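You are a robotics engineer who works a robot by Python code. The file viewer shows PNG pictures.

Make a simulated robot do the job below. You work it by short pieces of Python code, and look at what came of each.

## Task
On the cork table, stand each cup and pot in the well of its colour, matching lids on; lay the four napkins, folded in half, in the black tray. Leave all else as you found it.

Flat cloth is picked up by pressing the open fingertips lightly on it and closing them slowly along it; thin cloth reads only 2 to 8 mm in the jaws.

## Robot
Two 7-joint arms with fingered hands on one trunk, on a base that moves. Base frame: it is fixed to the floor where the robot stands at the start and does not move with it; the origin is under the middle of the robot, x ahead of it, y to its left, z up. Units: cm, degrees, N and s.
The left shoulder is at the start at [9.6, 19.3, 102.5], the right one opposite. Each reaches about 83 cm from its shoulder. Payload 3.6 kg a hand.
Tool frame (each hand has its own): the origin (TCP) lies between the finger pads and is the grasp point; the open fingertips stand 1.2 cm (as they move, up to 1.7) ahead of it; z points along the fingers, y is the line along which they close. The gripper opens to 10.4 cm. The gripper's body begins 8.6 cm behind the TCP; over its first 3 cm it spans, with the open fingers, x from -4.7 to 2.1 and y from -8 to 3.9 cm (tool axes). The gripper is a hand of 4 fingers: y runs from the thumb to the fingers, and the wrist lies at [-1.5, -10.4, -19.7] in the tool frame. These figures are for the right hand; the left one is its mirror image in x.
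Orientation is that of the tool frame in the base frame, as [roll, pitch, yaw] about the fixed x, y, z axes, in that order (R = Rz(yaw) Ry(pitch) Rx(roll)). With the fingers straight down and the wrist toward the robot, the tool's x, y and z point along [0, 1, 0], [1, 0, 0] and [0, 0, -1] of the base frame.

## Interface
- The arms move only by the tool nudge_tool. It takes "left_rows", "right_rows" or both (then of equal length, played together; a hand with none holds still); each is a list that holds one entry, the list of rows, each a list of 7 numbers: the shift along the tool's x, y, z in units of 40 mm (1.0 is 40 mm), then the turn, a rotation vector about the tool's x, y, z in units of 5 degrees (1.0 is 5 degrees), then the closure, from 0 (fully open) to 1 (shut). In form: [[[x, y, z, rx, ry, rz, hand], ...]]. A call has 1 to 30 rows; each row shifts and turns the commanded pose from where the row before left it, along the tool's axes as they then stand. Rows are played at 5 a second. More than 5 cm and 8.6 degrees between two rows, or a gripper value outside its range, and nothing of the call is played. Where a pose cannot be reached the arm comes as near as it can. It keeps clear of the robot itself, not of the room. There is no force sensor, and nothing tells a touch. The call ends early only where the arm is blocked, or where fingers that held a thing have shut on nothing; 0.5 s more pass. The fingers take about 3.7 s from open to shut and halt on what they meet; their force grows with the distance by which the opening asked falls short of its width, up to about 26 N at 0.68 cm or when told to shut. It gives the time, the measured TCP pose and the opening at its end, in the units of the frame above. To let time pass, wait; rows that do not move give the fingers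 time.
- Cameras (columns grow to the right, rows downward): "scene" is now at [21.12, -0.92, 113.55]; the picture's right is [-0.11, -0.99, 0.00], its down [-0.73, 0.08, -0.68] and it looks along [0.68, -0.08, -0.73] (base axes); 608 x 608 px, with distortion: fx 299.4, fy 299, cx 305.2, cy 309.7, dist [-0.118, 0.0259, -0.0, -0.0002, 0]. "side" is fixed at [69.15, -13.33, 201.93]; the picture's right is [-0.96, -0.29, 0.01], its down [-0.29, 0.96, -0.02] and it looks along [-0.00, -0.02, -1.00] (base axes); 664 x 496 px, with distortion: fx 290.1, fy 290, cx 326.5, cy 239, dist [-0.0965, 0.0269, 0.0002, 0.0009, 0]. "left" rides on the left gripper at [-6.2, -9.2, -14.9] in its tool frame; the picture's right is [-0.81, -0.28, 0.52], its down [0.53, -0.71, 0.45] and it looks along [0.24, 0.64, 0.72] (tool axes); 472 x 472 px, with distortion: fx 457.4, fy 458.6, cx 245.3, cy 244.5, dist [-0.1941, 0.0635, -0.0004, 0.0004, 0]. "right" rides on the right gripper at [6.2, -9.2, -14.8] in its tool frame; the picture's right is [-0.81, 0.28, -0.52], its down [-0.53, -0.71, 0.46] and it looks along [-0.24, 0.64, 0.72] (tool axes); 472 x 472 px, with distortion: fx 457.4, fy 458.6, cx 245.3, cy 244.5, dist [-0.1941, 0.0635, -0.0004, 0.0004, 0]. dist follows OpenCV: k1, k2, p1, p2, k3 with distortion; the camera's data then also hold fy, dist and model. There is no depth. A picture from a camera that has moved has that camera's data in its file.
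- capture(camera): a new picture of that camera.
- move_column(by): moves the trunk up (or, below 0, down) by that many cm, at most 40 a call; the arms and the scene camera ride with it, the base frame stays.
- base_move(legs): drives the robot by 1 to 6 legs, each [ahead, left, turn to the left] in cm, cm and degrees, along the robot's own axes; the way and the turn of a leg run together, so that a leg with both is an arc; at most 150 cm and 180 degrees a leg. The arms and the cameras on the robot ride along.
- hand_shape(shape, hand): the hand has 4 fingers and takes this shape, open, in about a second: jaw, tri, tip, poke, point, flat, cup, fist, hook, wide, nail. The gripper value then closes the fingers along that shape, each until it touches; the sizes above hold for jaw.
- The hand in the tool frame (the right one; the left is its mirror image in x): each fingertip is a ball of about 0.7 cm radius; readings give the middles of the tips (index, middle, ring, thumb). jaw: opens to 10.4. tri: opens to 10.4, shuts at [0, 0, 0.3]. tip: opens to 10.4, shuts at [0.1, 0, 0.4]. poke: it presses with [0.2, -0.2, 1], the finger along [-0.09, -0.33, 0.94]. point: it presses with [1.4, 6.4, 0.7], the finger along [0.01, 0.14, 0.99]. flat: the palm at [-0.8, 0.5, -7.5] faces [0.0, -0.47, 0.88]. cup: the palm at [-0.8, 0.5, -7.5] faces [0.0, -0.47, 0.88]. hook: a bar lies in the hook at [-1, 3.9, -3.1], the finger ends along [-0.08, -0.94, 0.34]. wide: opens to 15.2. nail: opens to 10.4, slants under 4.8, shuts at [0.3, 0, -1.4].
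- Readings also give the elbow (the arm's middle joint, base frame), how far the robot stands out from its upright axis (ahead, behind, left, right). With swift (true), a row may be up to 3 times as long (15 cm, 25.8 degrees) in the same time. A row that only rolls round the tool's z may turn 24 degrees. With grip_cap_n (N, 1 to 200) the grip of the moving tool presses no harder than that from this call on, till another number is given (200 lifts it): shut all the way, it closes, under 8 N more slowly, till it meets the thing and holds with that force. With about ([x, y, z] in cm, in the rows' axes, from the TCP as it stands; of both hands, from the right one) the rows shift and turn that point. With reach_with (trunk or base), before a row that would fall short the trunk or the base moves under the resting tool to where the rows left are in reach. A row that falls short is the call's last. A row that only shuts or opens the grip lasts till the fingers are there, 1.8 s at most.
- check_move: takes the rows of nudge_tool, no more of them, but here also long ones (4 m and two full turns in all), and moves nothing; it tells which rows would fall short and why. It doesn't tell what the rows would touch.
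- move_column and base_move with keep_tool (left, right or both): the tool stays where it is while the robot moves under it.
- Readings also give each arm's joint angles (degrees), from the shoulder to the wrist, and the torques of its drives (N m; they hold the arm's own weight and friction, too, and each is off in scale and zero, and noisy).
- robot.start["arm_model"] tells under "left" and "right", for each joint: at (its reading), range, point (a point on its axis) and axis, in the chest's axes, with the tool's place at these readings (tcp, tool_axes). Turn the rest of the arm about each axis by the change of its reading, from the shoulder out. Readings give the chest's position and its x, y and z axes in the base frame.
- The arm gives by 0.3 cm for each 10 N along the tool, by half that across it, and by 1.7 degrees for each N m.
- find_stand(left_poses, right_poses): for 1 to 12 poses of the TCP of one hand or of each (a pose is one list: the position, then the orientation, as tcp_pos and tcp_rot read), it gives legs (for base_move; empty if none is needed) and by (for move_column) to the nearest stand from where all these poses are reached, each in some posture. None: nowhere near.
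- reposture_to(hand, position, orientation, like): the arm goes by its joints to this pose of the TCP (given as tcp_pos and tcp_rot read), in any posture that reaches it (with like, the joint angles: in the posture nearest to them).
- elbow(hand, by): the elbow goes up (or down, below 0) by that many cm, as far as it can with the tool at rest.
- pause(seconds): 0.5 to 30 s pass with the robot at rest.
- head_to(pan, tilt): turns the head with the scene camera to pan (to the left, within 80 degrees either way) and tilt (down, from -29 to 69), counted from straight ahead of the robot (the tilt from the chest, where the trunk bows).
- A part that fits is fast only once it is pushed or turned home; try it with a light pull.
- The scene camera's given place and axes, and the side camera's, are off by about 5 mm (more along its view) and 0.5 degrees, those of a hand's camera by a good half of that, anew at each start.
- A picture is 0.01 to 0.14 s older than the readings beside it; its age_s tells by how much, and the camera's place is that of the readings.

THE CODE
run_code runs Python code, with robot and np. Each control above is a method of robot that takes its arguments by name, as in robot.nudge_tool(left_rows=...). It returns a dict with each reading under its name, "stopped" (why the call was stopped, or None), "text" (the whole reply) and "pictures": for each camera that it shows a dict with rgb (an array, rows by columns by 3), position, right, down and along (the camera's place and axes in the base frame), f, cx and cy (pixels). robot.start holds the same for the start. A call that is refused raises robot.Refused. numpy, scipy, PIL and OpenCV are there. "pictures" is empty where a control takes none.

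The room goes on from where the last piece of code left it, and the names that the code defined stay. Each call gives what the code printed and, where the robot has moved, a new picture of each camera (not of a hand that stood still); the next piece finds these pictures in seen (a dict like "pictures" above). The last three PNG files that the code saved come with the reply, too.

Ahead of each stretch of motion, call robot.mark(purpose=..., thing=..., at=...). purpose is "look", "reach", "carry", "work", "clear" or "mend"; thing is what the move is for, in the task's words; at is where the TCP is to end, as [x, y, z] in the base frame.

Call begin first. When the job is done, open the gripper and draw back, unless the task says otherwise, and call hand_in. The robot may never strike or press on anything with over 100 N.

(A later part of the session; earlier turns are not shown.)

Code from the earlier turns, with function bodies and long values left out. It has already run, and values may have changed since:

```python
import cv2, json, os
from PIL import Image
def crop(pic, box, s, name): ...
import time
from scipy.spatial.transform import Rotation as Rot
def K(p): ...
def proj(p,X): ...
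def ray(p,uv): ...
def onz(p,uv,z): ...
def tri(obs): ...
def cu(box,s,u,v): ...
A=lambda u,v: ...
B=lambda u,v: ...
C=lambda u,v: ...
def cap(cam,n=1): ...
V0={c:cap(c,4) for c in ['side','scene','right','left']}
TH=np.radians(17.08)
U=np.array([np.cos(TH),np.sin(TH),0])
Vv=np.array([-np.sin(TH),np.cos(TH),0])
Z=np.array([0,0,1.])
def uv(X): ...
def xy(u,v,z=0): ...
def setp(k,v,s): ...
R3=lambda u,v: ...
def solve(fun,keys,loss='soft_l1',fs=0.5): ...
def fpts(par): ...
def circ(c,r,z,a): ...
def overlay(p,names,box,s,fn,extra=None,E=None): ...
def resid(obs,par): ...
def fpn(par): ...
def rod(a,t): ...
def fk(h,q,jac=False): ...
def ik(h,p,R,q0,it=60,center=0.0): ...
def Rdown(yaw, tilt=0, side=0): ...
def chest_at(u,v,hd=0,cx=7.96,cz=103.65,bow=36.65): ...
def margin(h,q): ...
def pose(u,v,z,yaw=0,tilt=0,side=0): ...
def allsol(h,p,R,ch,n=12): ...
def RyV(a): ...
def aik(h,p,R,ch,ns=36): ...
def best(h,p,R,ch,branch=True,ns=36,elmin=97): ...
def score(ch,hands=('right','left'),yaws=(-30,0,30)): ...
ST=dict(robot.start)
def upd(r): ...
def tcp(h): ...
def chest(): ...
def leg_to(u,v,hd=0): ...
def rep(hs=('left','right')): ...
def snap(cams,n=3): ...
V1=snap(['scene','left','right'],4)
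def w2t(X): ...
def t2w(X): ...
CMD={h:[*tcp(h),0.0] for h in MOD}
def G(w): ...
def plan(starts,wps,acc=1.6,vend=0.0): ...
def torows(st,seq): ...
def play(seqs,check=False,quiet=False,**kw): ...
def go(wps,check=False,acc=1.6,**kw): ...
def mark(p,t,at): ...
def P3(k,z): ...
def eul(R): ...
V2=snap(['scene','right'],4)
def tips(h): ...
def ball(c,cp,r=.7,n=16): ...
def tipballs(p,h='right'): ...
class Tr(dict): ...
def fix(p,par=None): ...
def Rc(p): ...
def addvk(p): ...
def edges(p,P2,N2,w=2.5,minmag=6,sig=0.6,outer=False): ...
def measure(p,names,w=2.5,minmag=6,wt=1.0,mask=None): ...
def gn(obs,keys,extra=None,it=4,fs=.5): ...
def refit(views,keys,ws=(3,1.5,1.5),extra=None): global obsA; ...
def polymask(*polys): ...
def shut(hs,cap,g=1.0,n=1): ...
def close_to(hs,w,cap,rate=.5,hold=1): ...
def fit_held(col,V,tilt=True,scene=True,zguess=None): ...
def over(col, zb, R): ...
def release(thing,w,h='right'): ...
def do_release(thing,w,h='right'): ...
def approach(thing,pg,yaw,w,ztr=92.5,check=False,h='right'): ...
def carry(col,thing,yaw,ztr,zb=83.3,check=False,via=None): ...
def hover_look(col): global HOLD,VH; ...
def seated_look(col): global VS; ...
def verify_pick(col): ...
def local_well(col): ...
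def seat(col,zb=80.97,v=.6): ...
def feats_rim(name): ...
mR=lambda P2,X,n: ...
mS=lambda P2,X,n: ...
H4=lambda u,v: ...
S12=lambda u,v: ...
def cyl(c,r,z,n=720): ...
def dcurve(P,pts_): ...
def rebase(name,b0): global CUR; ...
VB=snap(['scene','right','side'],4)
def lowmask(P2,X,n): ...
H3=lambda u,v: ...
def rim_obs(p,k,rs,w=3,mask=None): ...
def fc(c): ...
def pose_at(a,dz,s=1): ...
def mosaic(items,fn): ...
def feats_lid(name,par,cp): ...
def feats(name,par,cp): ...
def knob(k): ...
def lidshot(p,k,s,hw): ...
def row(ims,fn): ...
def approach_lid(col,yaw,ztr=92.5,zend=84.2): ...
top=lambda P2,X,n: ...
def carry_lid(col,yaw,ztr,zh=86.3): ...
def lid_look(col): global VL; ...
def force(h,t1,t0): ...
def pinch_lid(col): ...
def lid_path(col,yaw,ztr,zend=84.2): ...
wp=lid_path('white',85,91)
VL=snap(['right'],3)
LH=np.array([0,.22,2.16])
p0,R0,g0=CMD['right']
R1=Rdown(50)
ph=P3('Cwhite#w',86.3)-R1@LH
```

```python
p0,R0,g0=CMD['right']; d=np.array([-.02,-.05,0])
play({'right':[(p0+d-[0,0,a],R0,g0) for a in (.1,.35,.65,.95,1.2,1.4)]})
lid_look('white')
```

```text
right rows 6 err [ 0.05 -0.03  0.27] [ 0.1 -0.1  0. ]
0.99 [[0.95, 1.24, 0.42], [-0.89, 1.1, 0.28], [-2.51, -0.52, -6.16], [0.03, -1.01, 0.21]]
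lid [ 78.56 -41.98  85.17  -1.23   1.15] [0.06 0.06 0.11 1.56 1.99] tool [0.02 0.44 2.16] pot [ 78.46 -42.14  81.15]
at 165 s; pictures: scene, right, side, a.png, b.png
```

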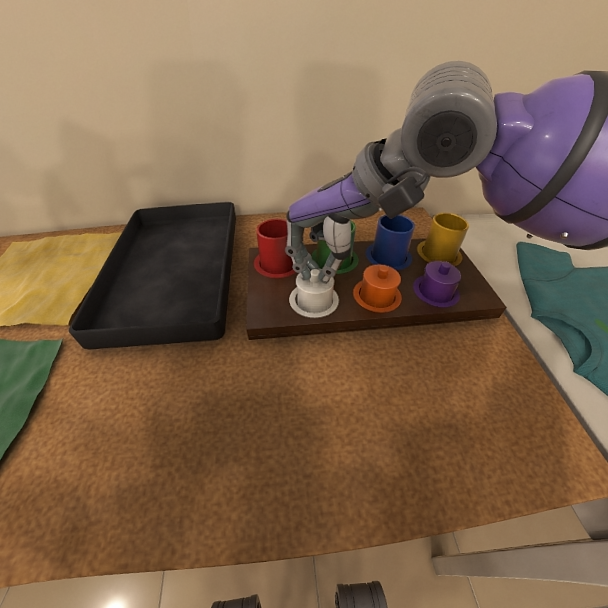

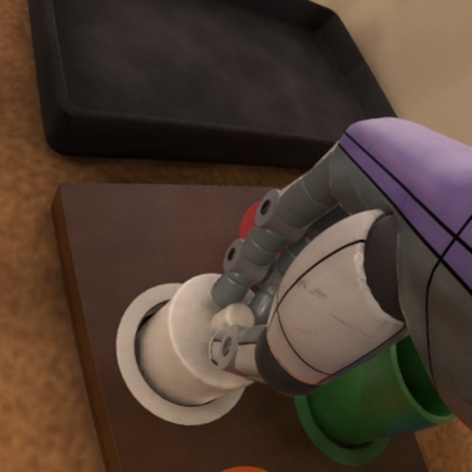

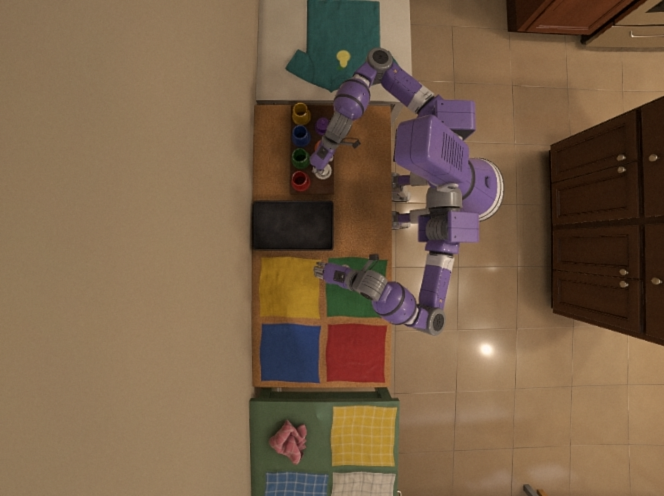

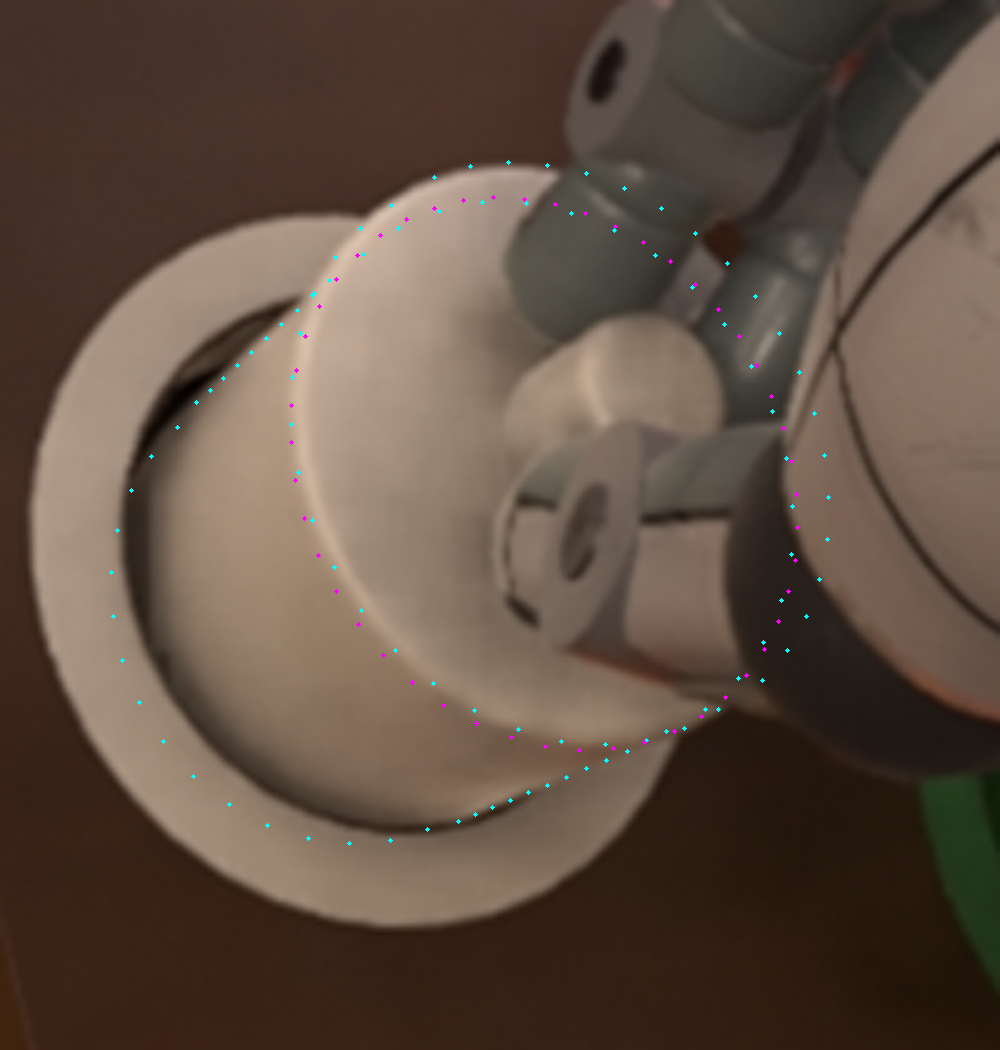

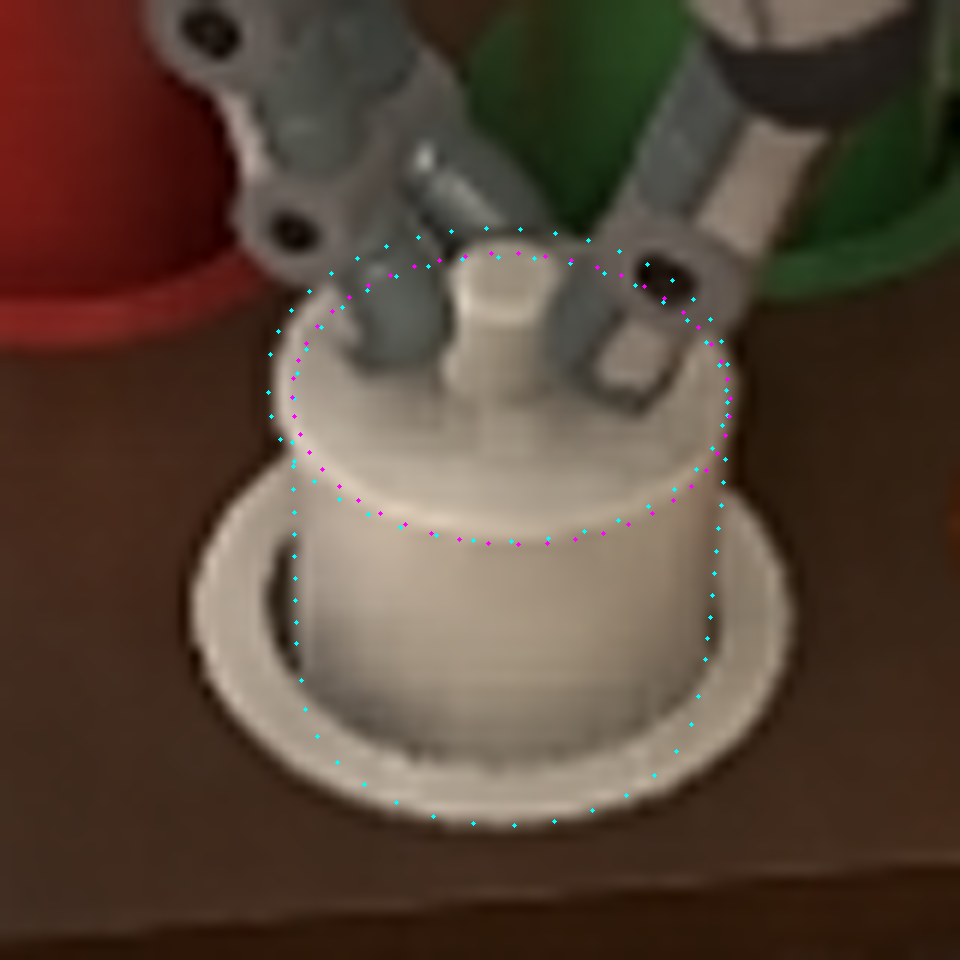

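```python
NAP=dict(green=(47.7,-14.1),yellow=(75.7,-14.1),red=(47.7,13.9),blue=(75.7,13.9))
def pair(u,v,z,far,d=9):
    s=1 if far=='right' else -1
    return {'right':(xy(u+s*d,v,z),Rdown(90)),'left':(xy(u-s*d,v,z),Rdown(-90))}
def pscore(ch,places,far):
    m=99
    for (u,v,z) in places:
        for h,(p,R) in pair(u,v,z,far).items():
            m=min(m,best(h,p,R,ch,ns=24,elmin=96)[0])
            if m<0: return m
    return m
TR=[(74.7,-45,83),(74.7,-34,96)]
t0=time.time()
for name,places in [('tray',TR)]+[(n+' only',[(*c,81.3),(*c,96)]) for n,c in NAP.items()]+[(n+'+tray',[(*NAP[n],81.3),(*NAP[n],96)]+TR) for n in('green','yellow')]:
    res=[]
    for far in('right','left'):
        for hd in (-30,-15,0,15,30):
            for u in range(-12,25,4):
                for v in range(-70,31,5):
                    res.append((round(pscore(chest_at(u,v,hd),places,far)),far,hd,u,v))
    res.sort(key=lambda r:-r[0]); print(name,res[:6]); print('    hd0',[r for r in res if r[2]==0][:5])
print(time.time()-t0)
```

```text
tray [(37, 'left', -15, 24, -30), (35, 'right', 0, 24, -35), (35, 'right', 15, 24, -40), (35, 'left', -15, 20, -30), (34, 'right', 15, 20, -50), (34, 'right', 15, 24, -50)]
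    hd0 [(35, 'right', 0, 24, -35), (33, 'right', 0, 24, -40), (33, 'right', 0, 24, -30), (31, 'right', 0, 20, -30), (31, 'left', 0, 24, -40)]
green only [(38, 'left', -15, 0, -10), (37, 'left', -30, 4, -5), (36, 'right', 15, 0, -20), (36, 'right', 30, 0, -25), (36, 'right', 30, 4, -25), (36, 'left', -30, 0, -5)]
    hd0 [(34, 'right', 0, -4, -15), (34, 'left', 0, -4, -15), (33, 'right', 0, 4, 0), (33, 'left', 0, -4, -10), (32, 'right', 0, -4, -20)]
yellow only [(36, 'left', -15, 24, -10), (35, 'right', 15, 24, -30), (34, 'right', 0, 24, -15), (34, 'right', 15, 20, -20), (34, 'right', 15, 24, -25), (34, 'right', 15, 24, -20)]
    hd0 [(34, 'right', 0, 24, -15), (34, 'left', 0, 24, -15), (33, 'left', 0, 24, -10), (32, 'right', 0, 24, -20), (32, 'right', 0, 24, -10)]
red only [(38, 'right', 15, 0, 10), (37, 'right', 30, 4, 5), (36, 'right', 15, -4, 10), (36, 'left', -30, 0, 25), (36, 'left', -30, 4, 25), (35, 'right', 15, 0, 0)]
    hd0 [(34, 'right', 0, -4, 15), (34, 'left', 0, -4, 15), (34, 'left', 0, 4, 0), (33, 'right', 0, -4, 10), (33, 'left', 0, -4, 10)]
blue only [(36, 'right', 15, 24, 10), (35, 'left', -15, 24, 30), (34, 'right', 0, 24, 15), (34, 'right', 15, 20, 10), (34, 'right', 15, 24, 0), (34, 'right', 15, 24, 5)]
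    hd0 [(34, 'right', 0, 24, 15), (34, 'left', 0, 24, 15), (33, 'right', 0, 24, 10), (33, 'left', 0, 24, 10), (32, 'left', 0, 24, 20)]
green+tray [(21, 'right', 30, 20, -50), (20, 'right', 30, 16, -55), (18, 'right', 15, 20, -50), (18, 'right', 30, 16, -50), (18, 'right', 30, 24, -50), (17, 'right', 30, 20, -60)]
    hd0 [(13, 'left', 0, 20, -35), (7, 'left', 0, 24, -35), (5, 'left', 0, 20, -40), (5, 'left', 0, 24, -30), (0, 'right', 0, 0, -40)]
yellow+tray [(30, 'left', -15, 24, -20), (26, 'right', 15, 24, -35), (26, 'left', -30, 24, -10), (24, 'right', 0, 24, -25), (24, 'left', 0, 24, -35), (23, 'left', -15, 24, -25)]
    hd0 [(24, 'right', 0, 24, -25), (24, 'left', 0, 24, -35), (22, 'left', 0, 24, -30), (19, 'right', 0, 24, -20), (16, 'left', 0, 20, -35)]
4.150775909423828
at 165 s; pictures: none, as the robot has not moved
```

```python
for hd in (15,25):
    c2=chest_at(0,0,hd); print('hd',hd,'  dv:',list(range(-25,31,5)))
    for du in range(36,64,3): print(du,[round(max(-9,pscore(c2,[(du,dv,81.3),(du,dv,96)],'right'))) for dv in range(-25,31,5)])
VT=snap(['scene','side','right'],4)
def boost(p,box,s,fn,g=2.2):
    x0,y0,x1,y1=box; c=cv2.resize(np.ascontiguousarray(np.asarray(p['rgb'])[y0:y1,x0:x1]),None,fx=s,fy=s,interpolation=cv2.INTER_CUBIC)
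    c=(255*np.clip(c/255*g,0,1)**.8).astype(np.uint8); Image.fromarray(c).save(fn); return c
def rect(u0,u1,v0,v1,z,n=25):
    t=np.linspace(0,1,n); return np.array([xy(u,v,z) for u,v in [*zip(u0+(u1-u0)*t,v0+0*t),*zip(u0+(u1-u0)*t,v1+0*t),*zip(u0+0*t,v0+(v1-v0)*t),*zip(u1+0*t,v0+(v1-v0)*t)]])
def draw(p,box,s,fn,sets,g=1.0):
    c=boost(p,box,s,fn,g) if g!=1 else cv2.resize(np.ascontiguousarray(np.asarray(p['rgb'])[box[1]:box[3],box[0]:box[2]]),None,fx=s,fy=s,interpolation=cv2.INTER_CUBIC)
    f=fix(p)
    for X,col in sets:
        X=np.atleast_2d(X); X=X[(X-f['position'])@f['along']>2]
        if not len(X): continue
        cc=(X-f['position'])@Rc(f).T; X=X[np.hypot(cc[:,0],cc[:,1])/cc[:,2]<1.6]
        if not len(X): continue
        for q in proj(f,X):
            if np.all(np.abs(q)<3000): cv2.circle(c,(int(round((q[0]-box[0]+.5)*s-.5)),int(round((q[1]-box[1]+.5)*s-.5))),2,col,-1)
    Image.fromarray(c).save(fn)
sets=[(rect(58.2,91.2,-50.1,-30.3,84.4),(0,255,255)),(rect(59,90.4,-49.3,-31.1,80.8),(255,0,255)),(rect(58.2,91.2,-50.1,-30.3,80.4),(255,255,0))]
draw(VT['scene'],(50,185,270,360),6,'a.png',sets,2.5); draw(VT['right'],(0,0,420,200),3,'b.png',sets,2.5); draw(V2['right'],(0,0,380,230),3,'c.png',sets,2.5)
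```

```text
hd 15   dv: [-25, -20, -15, -10, -5, 0, 5, 10, 15, 20, 25, 30]
36 [0, 9, 18, 25, 15, 7, 2, 0, 2, 6, 13, 22]
39 [1, 10, 19, 26, 23, 16, 12, 10, 11, 15, 21, 24]
42 [1, 10, 19, 26, 32, 26, 21, 20, 21, 24, 26, 26]
45 [1, 10, 19, 26, 33, 32, 31, 30, 31, 32, 28, 23]
48 [0, 9, 18, 26, 32, 32, 37, 34, 36, 30, 31, 19]
51 [-2, 8, 17, 24, 30, 32, 36, 34, 35, 28, 26, -9]
54 [-4, 5, 15, 23, 28, 32, 35, 33, 34, 28, -9, -9]
57 [-8, 1, 11, 20, 28, 32, 33, 32, 23, -9, -9, -9]
60 [-9, -1, 7, 16, 25, 27, 22, 9, -9, -9, -9, -9]
63 [-9, -9, -9, -9, -9, -9, -9, -9, -9, -9, -9, -9]
hd 25   dv: [-25, -20, -15, -10, -5, 0, 5, 10, 15, 20, 25, 30]
36 [-9, -1, 8, 18, 18, 18, 14, 12, 13, 17, 23, 25]
39 [-9, 0, 9, 18, 25, 28, 24, 22, 23, 26, 28, 29]
42 [-9, -1, 8, 18, 25, 34, 34, 32, 32, 35, 28, 26]
45 [-9, -2, 8, 17, 24, 32, 36, 33, 32, 33, 31, 24]
48 [-9, -3, 6, 15, 24, 30, 36, 32, 33, 31, 31, 26]
51 [-9, -5, 4, 13, 21, 28, 33, 32, 33, 29, 29, 27]
54 [-9, -9, 0, 9, 18, 25, 30, 32, 33, 29, 27, 15]
57 [-9, -9, -3, 5, 14, 21, 28, 31, 33, 29, 16, -9]
60 [-9, -9, -9, -1, 8, 16, 23, 28, 27, 9, -9, -9]
63 [-9, -9, -9, -6, 1, 9, 17, 13, -9, -9, -9, -9]
at 165 s; pictures: a.png, b.png, c.png
```

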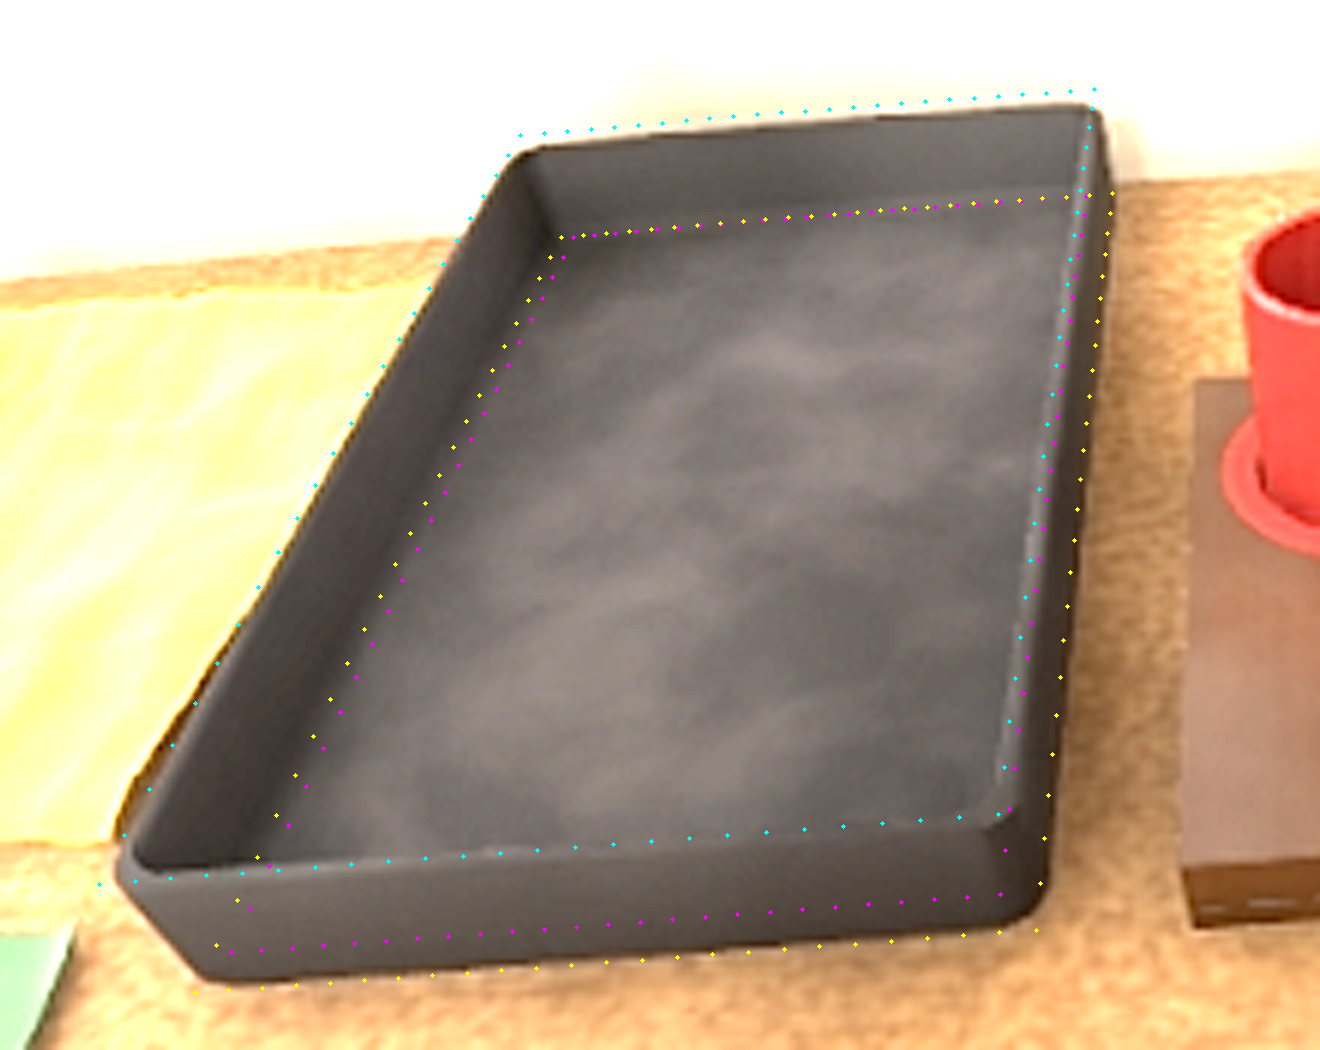

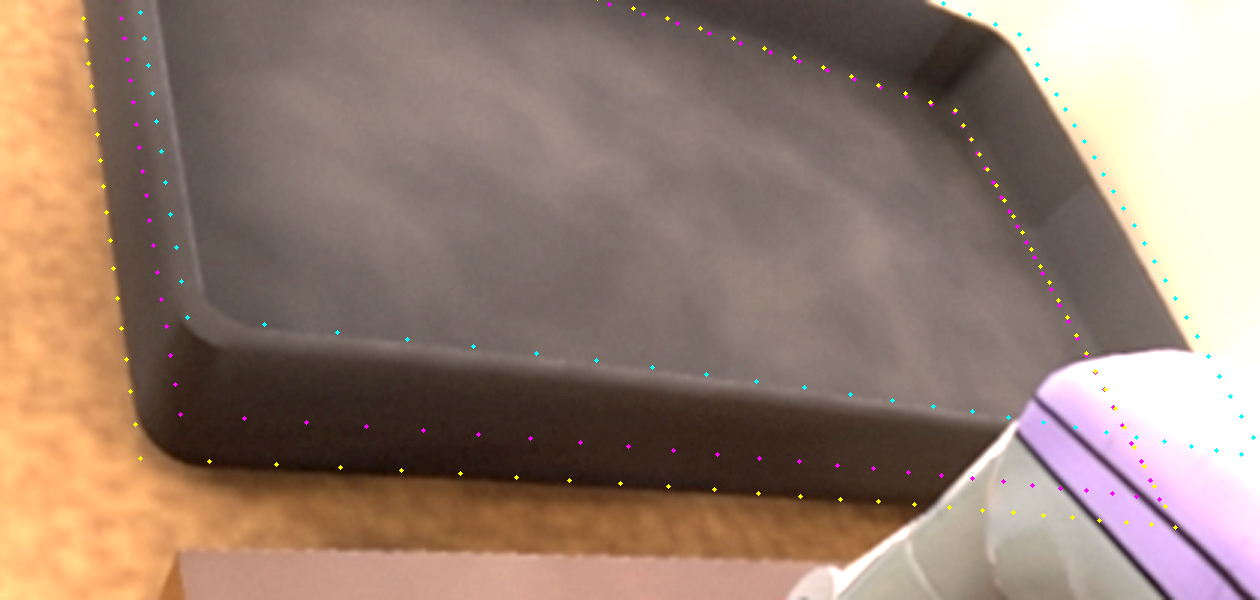

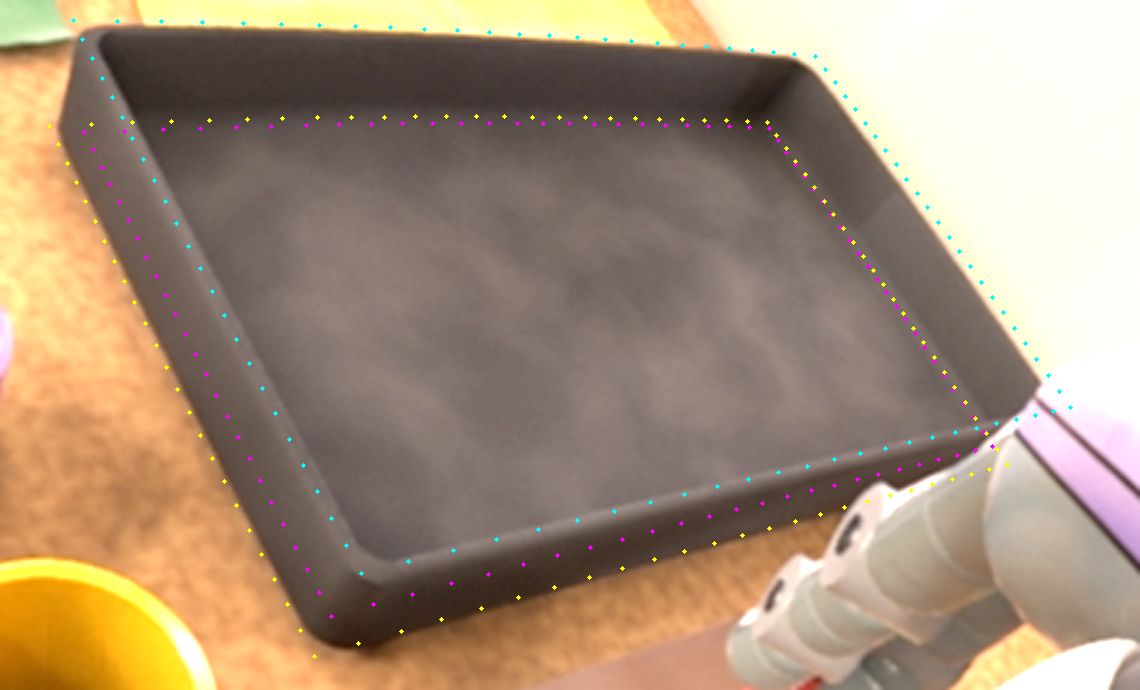

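```python
def armpts(h,q=None,ch=None):
    ch=chest() if ch is None else ch; q=ST[h+'_joint angles'] if q is None else q
    p,R,P,J=fk(h,q,True); P=P@ch[1].T+ch[0]; Ax=J[3:].T@ch[1].T
    def ring(c,a,r,n=24):
        e=np.cross(a,[.1,.2,1.]); e/=np.linalg.norm(e); f_=np.cross(a,e); t=np.linspace(0,2*np.pi,n,endpoint=False); return c+r*(np.cos(t)[:,None]*e+np.sin(t)[:,None]*f_)
    fa=(P[4]-P[5])/np.linalg.norm(P[4]-P[5])
    return np.vstack([ring(P[5]+Ax[5]*s,Ax[5],3.7) for s in(-3.6,3.6)]),np.vstack([ring(P[5]+fa*d,fa,r) for d,r in((8,4.6),(11.5,5.4),(15,4.8))])
w,fa=armpts('right')
draw(VT['scene'],(260,20,608,320),3,'a.png',[(w,(0,255,255)),(fa,(255,255,0))])
t=np.linspace(-95,-30,80)
draw(VB['right'],(0,60,400,472),2,'b.png',[(np.array([xy(92.2,v,80.38) for v in t]),(0,255,255)),(np.array([xy(93.2,v,80.38) for v in t]),(255,0,255))])
t=np.linspace(-140,60,120)
draw(VT['side'],(200,60,300,420),3,'c.png',[(np.array([xy(92.7,v,80.38) for v in t[::3]]),(0,255,255))],1.5)
```

```text
at 165 s; pictures: a.png, b.png, c.png
```

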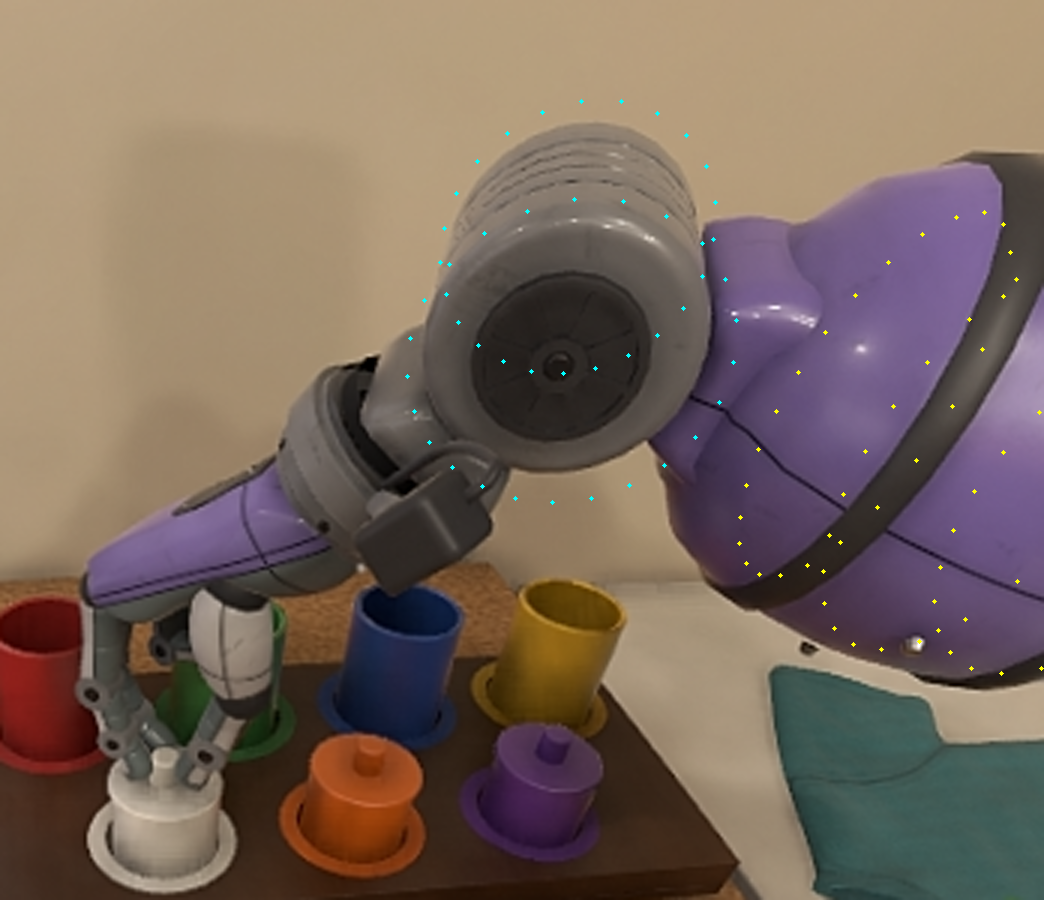

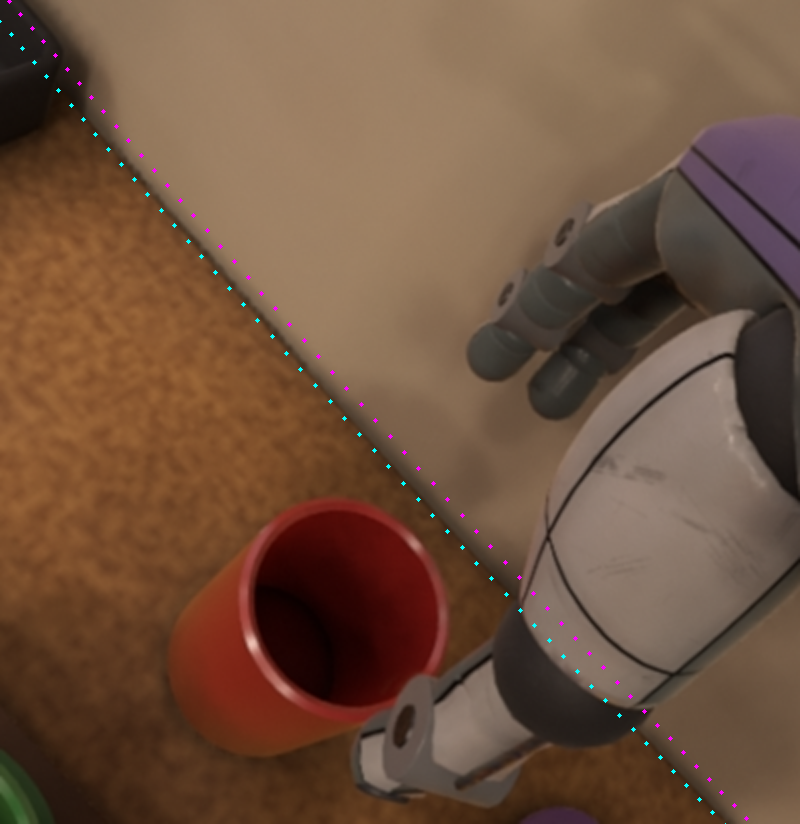

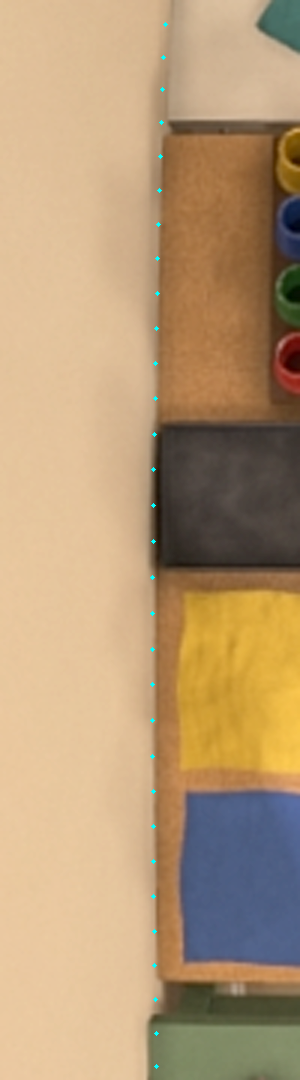

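```python
D=8.3; HD=15
def base_uv(): 
    x,y,h=ST['robot x, y, heading']; return (*uv([x,y,0])[:2],h-np.degrees(TH))
def rel_now(p,R,stand):
    # pose (table-fixed when the robot is at `stand`) expressed for the present base pose
    u0,v0,h0=base_uv(); dR=rod([0,0,1],np.radians(h0-stand[2])); return dR@(p-xy(*stand[:2]))+xy(u0,v0),dR@R
SG=(-3,-20,HD)
tg={h:rel_now(p,R,SG) for h,(p,R) in pair(47.7,-14.1,94,'right',D).items()}
print({h:uv(t[0]) for h,t in tg.items()})
pr,Rr0,g0=CMD['right']; pl,Rl0,_=CMD['left']
def mid(a,b,t): return (a[0]+t*(b[0]-a[0]), a[1]@Rot.from_rotvec(t*Rot.from_matrix(a[1].T@b[1]).as_rotvec()).as_matrix())
wpN=[dict(right=(np.r_[pr[:2],93],None,None),left=(*mid((pl,Rl0),tg['left'],.2),G(9)),v=3.5,b=5),dict(right=(*tg['right'],G(5)),left=(*tg['left'],G(5)),v=4.4)]
r=go(wpN,check=True)
```

```text
{'right': array([ 68.81, -67.05,  94.  ]), 'left': array([ 52.82, -62.62,  94.  ])}
16 rows; every row is in reach
left fingertips at the last pose, as now bent (base frame): [[68.4, -50.2, 93.8], [70.1, -50.2, 93.7], [71.8, -50.3, 94.1], [68.7, -38.5, 93.9]]
right fingertips at the last pose, as now bent (base frame): [[84.5, -42.8, 93.6], [86.3, -42.8, 93.7], [88.0, -44.4, 100.2], [85.5, -44.9, 93.8]]
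at 165 s; pictures: scene, side
```

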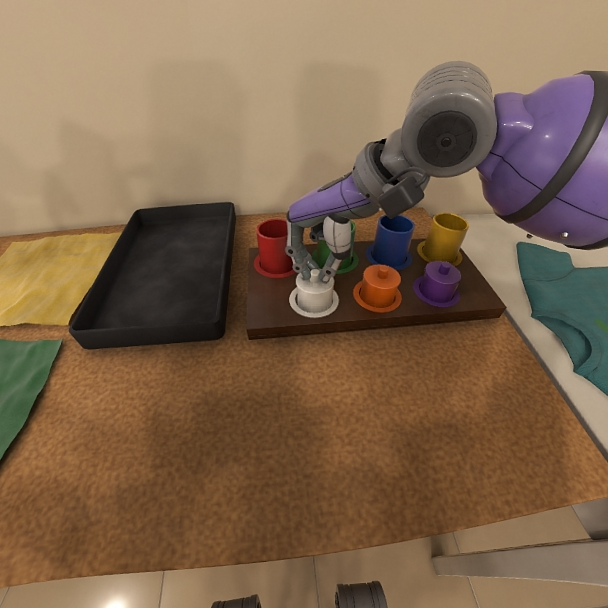

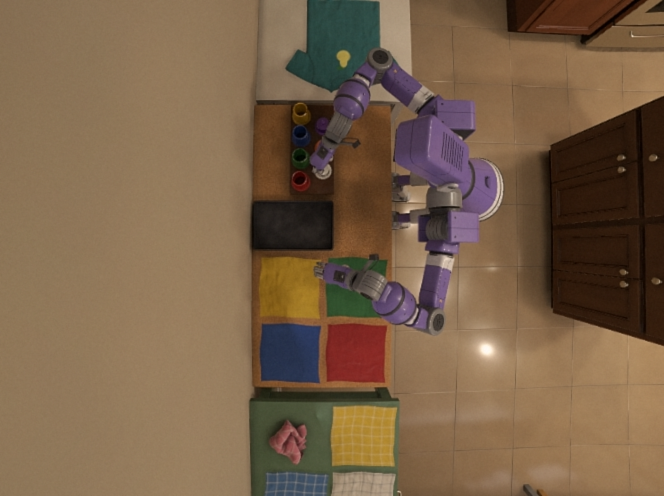

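```python
do_release('white lid',3.4)
mark('reach','green napkin',xy(47.7,-14.1,81.5))
upd(robot.hand_shape(shape='tri',hand='left'))
go(wpN); rep(); print(ST['left_fingertips'],ST['right_fingertips'])
VN=snap(['side','scene'],6)
crop(VN['side'],(245,245,400,395),7,'a.png')
```

```text
left rows 16 err [ 0.03 -0.06  0.04] [-0.   0.3  0.1]
right rows 16 err [ 0.02 -0.05 -0.03] [ 0.2  0.3 -0.1]
t 172.3 stopped None base [ 10.38 -56.99] -0.5 chest [34.27, -49.17, 103.75]
left [ 52.85 -62.69  94.04] yaw -105.4 zaxis [-0.005, 0.001, -1.0] w 4.86 q [132.1, 27.0, -76.1, 103.8, 115.6, -71.5, -27.0]
right [ 68.84 -67.11  93.97] yaw 74.4 zaxis [-0.004, 0.005, -1.0] w 4.83 q [126.5, 38.7, -69.0, 82.4, 106.1, -78.6, -29.8]
[[-0.8, 3.21, 0.37], [0.93, 3.17, 0.41], [2.44, -0.74, -5.56], [-0.01, -3.23, 0.33]] [[0.97, 3.14, 0.35], [-0.98, 3.18, 0.39], [-2.51, -0.67, -5.68], [0.0, -3.2, 0.33]]
at 172 s; pictures: scene, right, left, side, a.png
```

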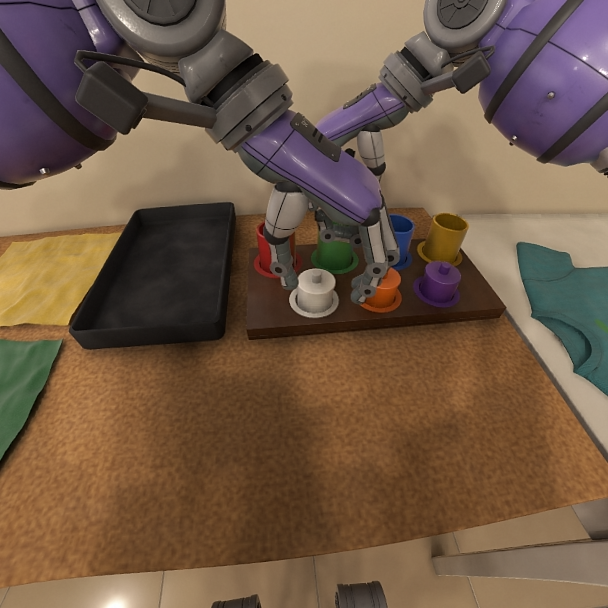

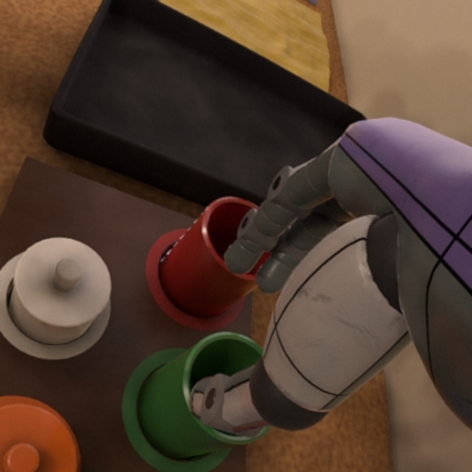

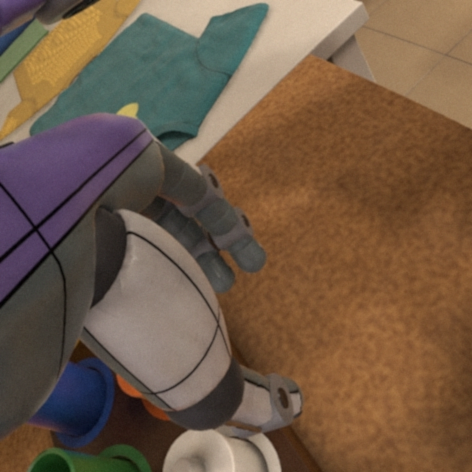

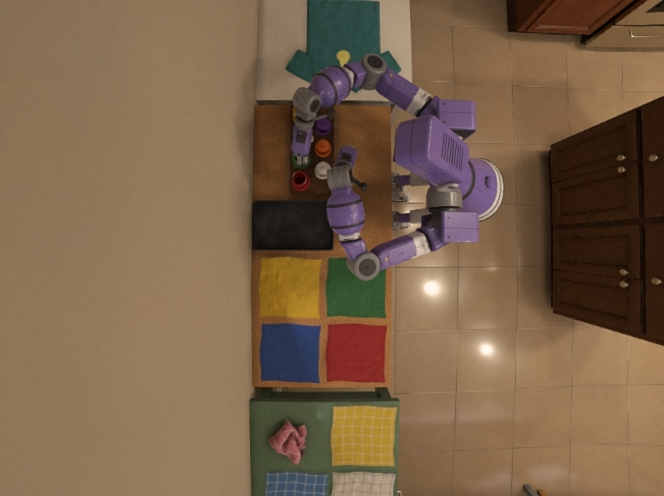

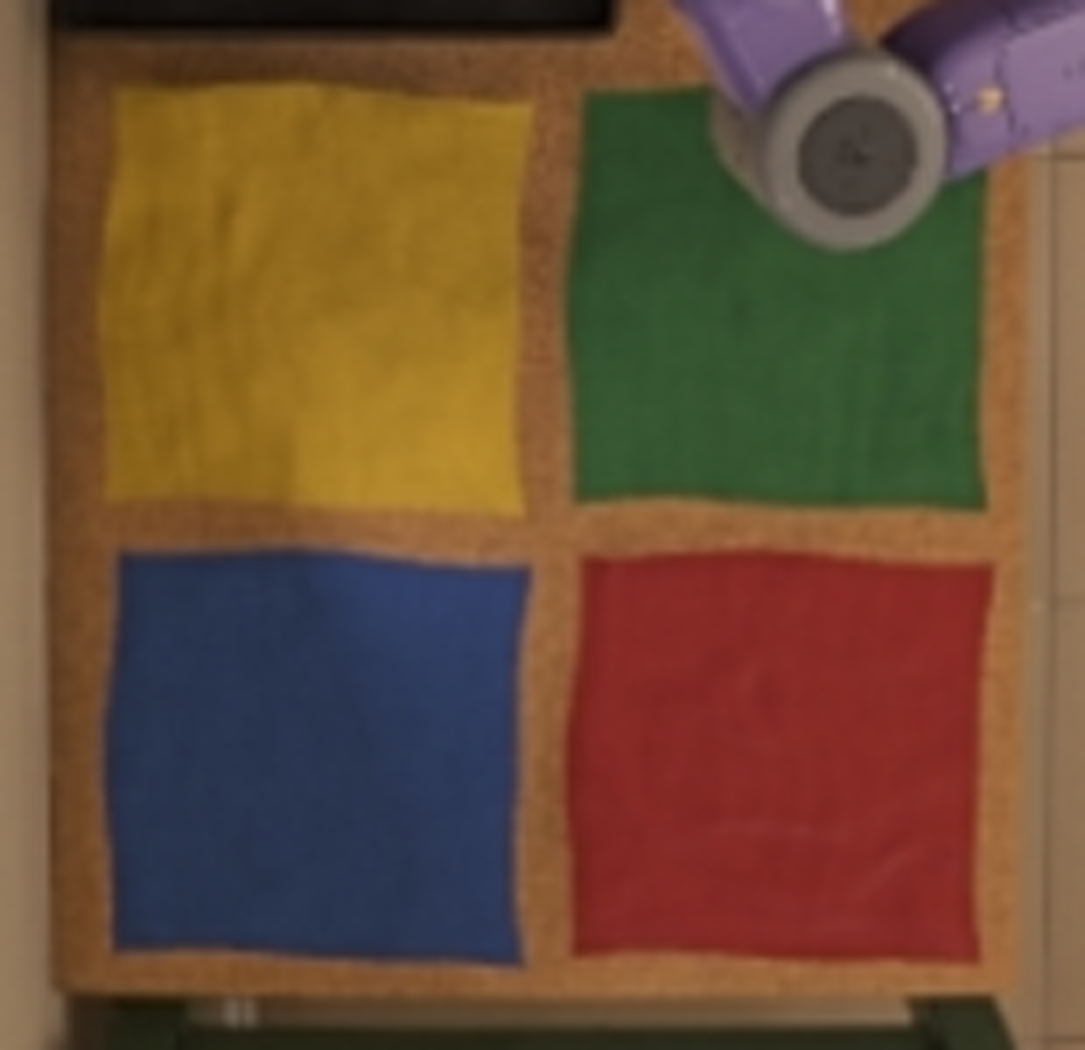

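```python
rep()
def ortho(p,u0,u1,v0,v1,z,res=.1):
    us=np.arange(u1,u0,-res); vs=np.arange(v1,v0,-res); UU,VV=np.meshgrid(us,vs,indexing='ij')
    X=UU[...,None]*U+VV[...,None]*Vv+z*Z; q=proj(fix(p),X.reshape(-1,3)).reshape(*UU.shape,2).astype(np.float32)
    return cv2.remap(np.ascontiguousarray(np.asarray(p['rgb'])),q[...,0],q[...,1],cv2.INTER_CUBIC),us,vs
def colmask(im,col):
    hsv=cv2.cvtColor(cv2.GaussianBlur(im,(0,0),1.2),cv2.COLOR_RGB2HSV).astype(int); h,s,v=hsv[...,0],hsv[...,1],hsv[...,2]
    return {'green':(h>28)&(h<85)&(s>50),'yellow':(h>=18)&(h<32)&(s>130),'red':((h<8)|(h>165))&(s>120),'blue':(h>95)&(h<128)&(s>50)}[col]
def outline(p,col,z=80.7):
    cu_,cv_=NAP[col]; im,us,vs=ortho(p,cu_-15,cu_+15,cv_-14,cv_+14,z); m=colmask(im,col).astype(np.uint8)
    m=cv2.morphologyEx(m,cv2.MORPH_OPEN,np.ones((5,5))); n,lab,st,_=cv2.connectedComponentsWithStats(m); m=lab==1+st[1:,4].argmax()
    out=[]
    for d in(-11,-D,-4,0,4,D,11):
        i=np.abs(us-cu_-d).argmin(); j=np.where(m[i])[0]
        out.append((d,vs[j[0]]+.05,vs[j[-1]]-.05))
    j=np.abs(vs-cv_).argmin(); i=np.where(m[:,j])[0]
    return np.array(out),(us[i[-1]],us[i[0]]),im
for col in NAP:
    for nm,p in (('now',VN['side']),('start',V0['side'])):
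        o,ur,im=outline(p,col); print(col,nm,'u range',np.round(ur,1),'mid',((o[:,1]+o[:,2])/2).round(2),'width',(o[:,1]-o[:,2]).round(1))
o,ur,im=outline(V0['scene'],'green'); print('green scene',np.round(ur,1),((o[:,1]+o[:,2])/2).round(2),(o[:,1]-o[:,2]).round(1))
crop(V1['scene'] if False else VB['right'],(0,0,4,4),1,'a.png'); os.remove('a.png')
```

```text
t 172.3 stopped None base [ 10.38 -56.99] -0.5 chest [34.27, -49.17, 103.75]
left [ 52.85 -62.69  94.04] yaw -105.4 zaxis [-0.005, 0.001, -1.0] w 4.86 q [132.1, 27.0, -76.1, 103.8, 115.6, -71.5, -27.0]
right [ 68.84 -67.11  93.97] yaw 74.4 zaxis [-0.004, 0.005, -1.0] w 4.83 q [126.5, 38.7, -69.0, 82.4, 106.1, -78.6, -29.8]
green now u range [36.2 61. ] mid [-11.8  -11.25  -9.8  -10.45 -12.75 -14.75 -14.6 ] width [20.1 18.4 15.7 16.8 20.6 24.2 24.3]
green start u range [51. 61.] mid [-13.9  -14.05 -14.3  -14.6  -14.8  -14.75 -14.6 ] width [24.3 24.  24.5 24.9 24.7 24.2 24.3]
yellow now u range [63.9 89. ] mid [-13.85 -14.   -14.25 -14.6  -14.85 -14.8  -14.65] width [24.8 24.7 25.  25.5 25.  24.5 24.6]
yellow start u range [63.9 89. ] mid [-13.9  -14.   -14.3  -14.55 -14.8  -14.75 -14.6 ] width [24.7 24.7 25.1 25.4 25.1 24.4 24.5]
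red now u range [36. 61.] mid [14.   13.95 13.7  13.4  13.2  13.2  13.4 ] width [24.7 24.6 24.9 25.3 24.9 24.5 24.5]
red start u range [40.1 61. ] mid [ 2.45  5.2  13.75 13.4  13.15 13.2  13.4 ] width [ 1.4  7.1 25.2 25.3 25.  24.5 24.5]
blue now u range [64.3 88.5] mid [14.   13.85 13.65 13.35 13.2  13.25 13.35] width [23.9 23.8 24.2 24.4 24.1 23.6 23.8]
blue start u range [64.2 88.5] mid [14.   13.85 13.65 13.35 13.2  13.25 13.4 ] width [23.9 23.8 24.2 24.4 24.1 23.6 23.7]
green scene [35.9 61.1] [-13.8  -13.9  -14.2  -14.5  -14.7  -14.65 -14.55] [24.7 24.3 24.9 25.3 24.9 24.4 24.6]
at 172 s; pictures: none, as the robot has not moved
```

```python
PINCH=dict(green=dict(left=(40.3,-14.02),right=(56.8,-14.72)),yellow=dict(left=(68.2,-14.03),right=(84.6,-14.77)),
           red=dict(left=(40.3,13.92),right=(56.8,13.22)),blue=dict(left=(68.3,13.83),right=(84.5,13.27)))
_ns=[0]
def drive(stand):
    b0=ST['robot x, y, heading']; L=leg_to(*stand); r=upd(robot.base_move(legs=[L])); _ns[0]+=1; rebase('st%d'%_ns[0],b0); rep()
    if r['stopped']: print(r['text'])
    return r
mark('reach','green napkin',xy(48.5,-14.4,81.5))
drive((-2.5,-20,HD))
VG=snap(['scene','left','right'],3)
o,ur,im=outline(VG['scene'],'green'); print(np.round(ur,1),((o[:,1]+o[:,2])/2).round(2),(o[:,1]-o[:,2]).round(1))
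def napline(col,z=80.7): 
    a,b=PINCH[col]['left'],PINCH[col]['right']; return np.array([xy(a[0]+t*(b[0]-a[0]),a[1]+t*(b[1]-a[1]),z) for t in np.linspace(0,1,9)])
draw(VG['scene'],(120,180,608,480),2,'a.png',[(napline('green'),(0,255,255)),(rect(58.4,91,-50.2,-30.2,84),(255,0,255))])
```

```text
t 176.5 stopped None base [ -2.36 -20.23] 15.3 chest [10.28, -15.84, 103.75]
left [ 39.92 -14.36  94.06] yaw -89.9 zaxis [-0.005, -0.0, -1.0] w 4.9 q [132.1, 27.1, -76.1, 103.9, 115.5, -71.4, -26.8]
right [ 56.54 -14.41  93.99] yaw 89.7 zaxis [-0.003, 0.004, -1.0] w 4.83 q [126.6, 38.7, -69.0, 82.4, 106.1, -78.6, -29.8]
[35.8 61. ] [-13.7  -13.85 -14.1  -14.45 -14.65 -14.55 -14.5 ] [24.7 24.4 24.9 25.2 24.8 24.4 24.5]
at 177 s; pictures: scene, right, left, side, a.png
```

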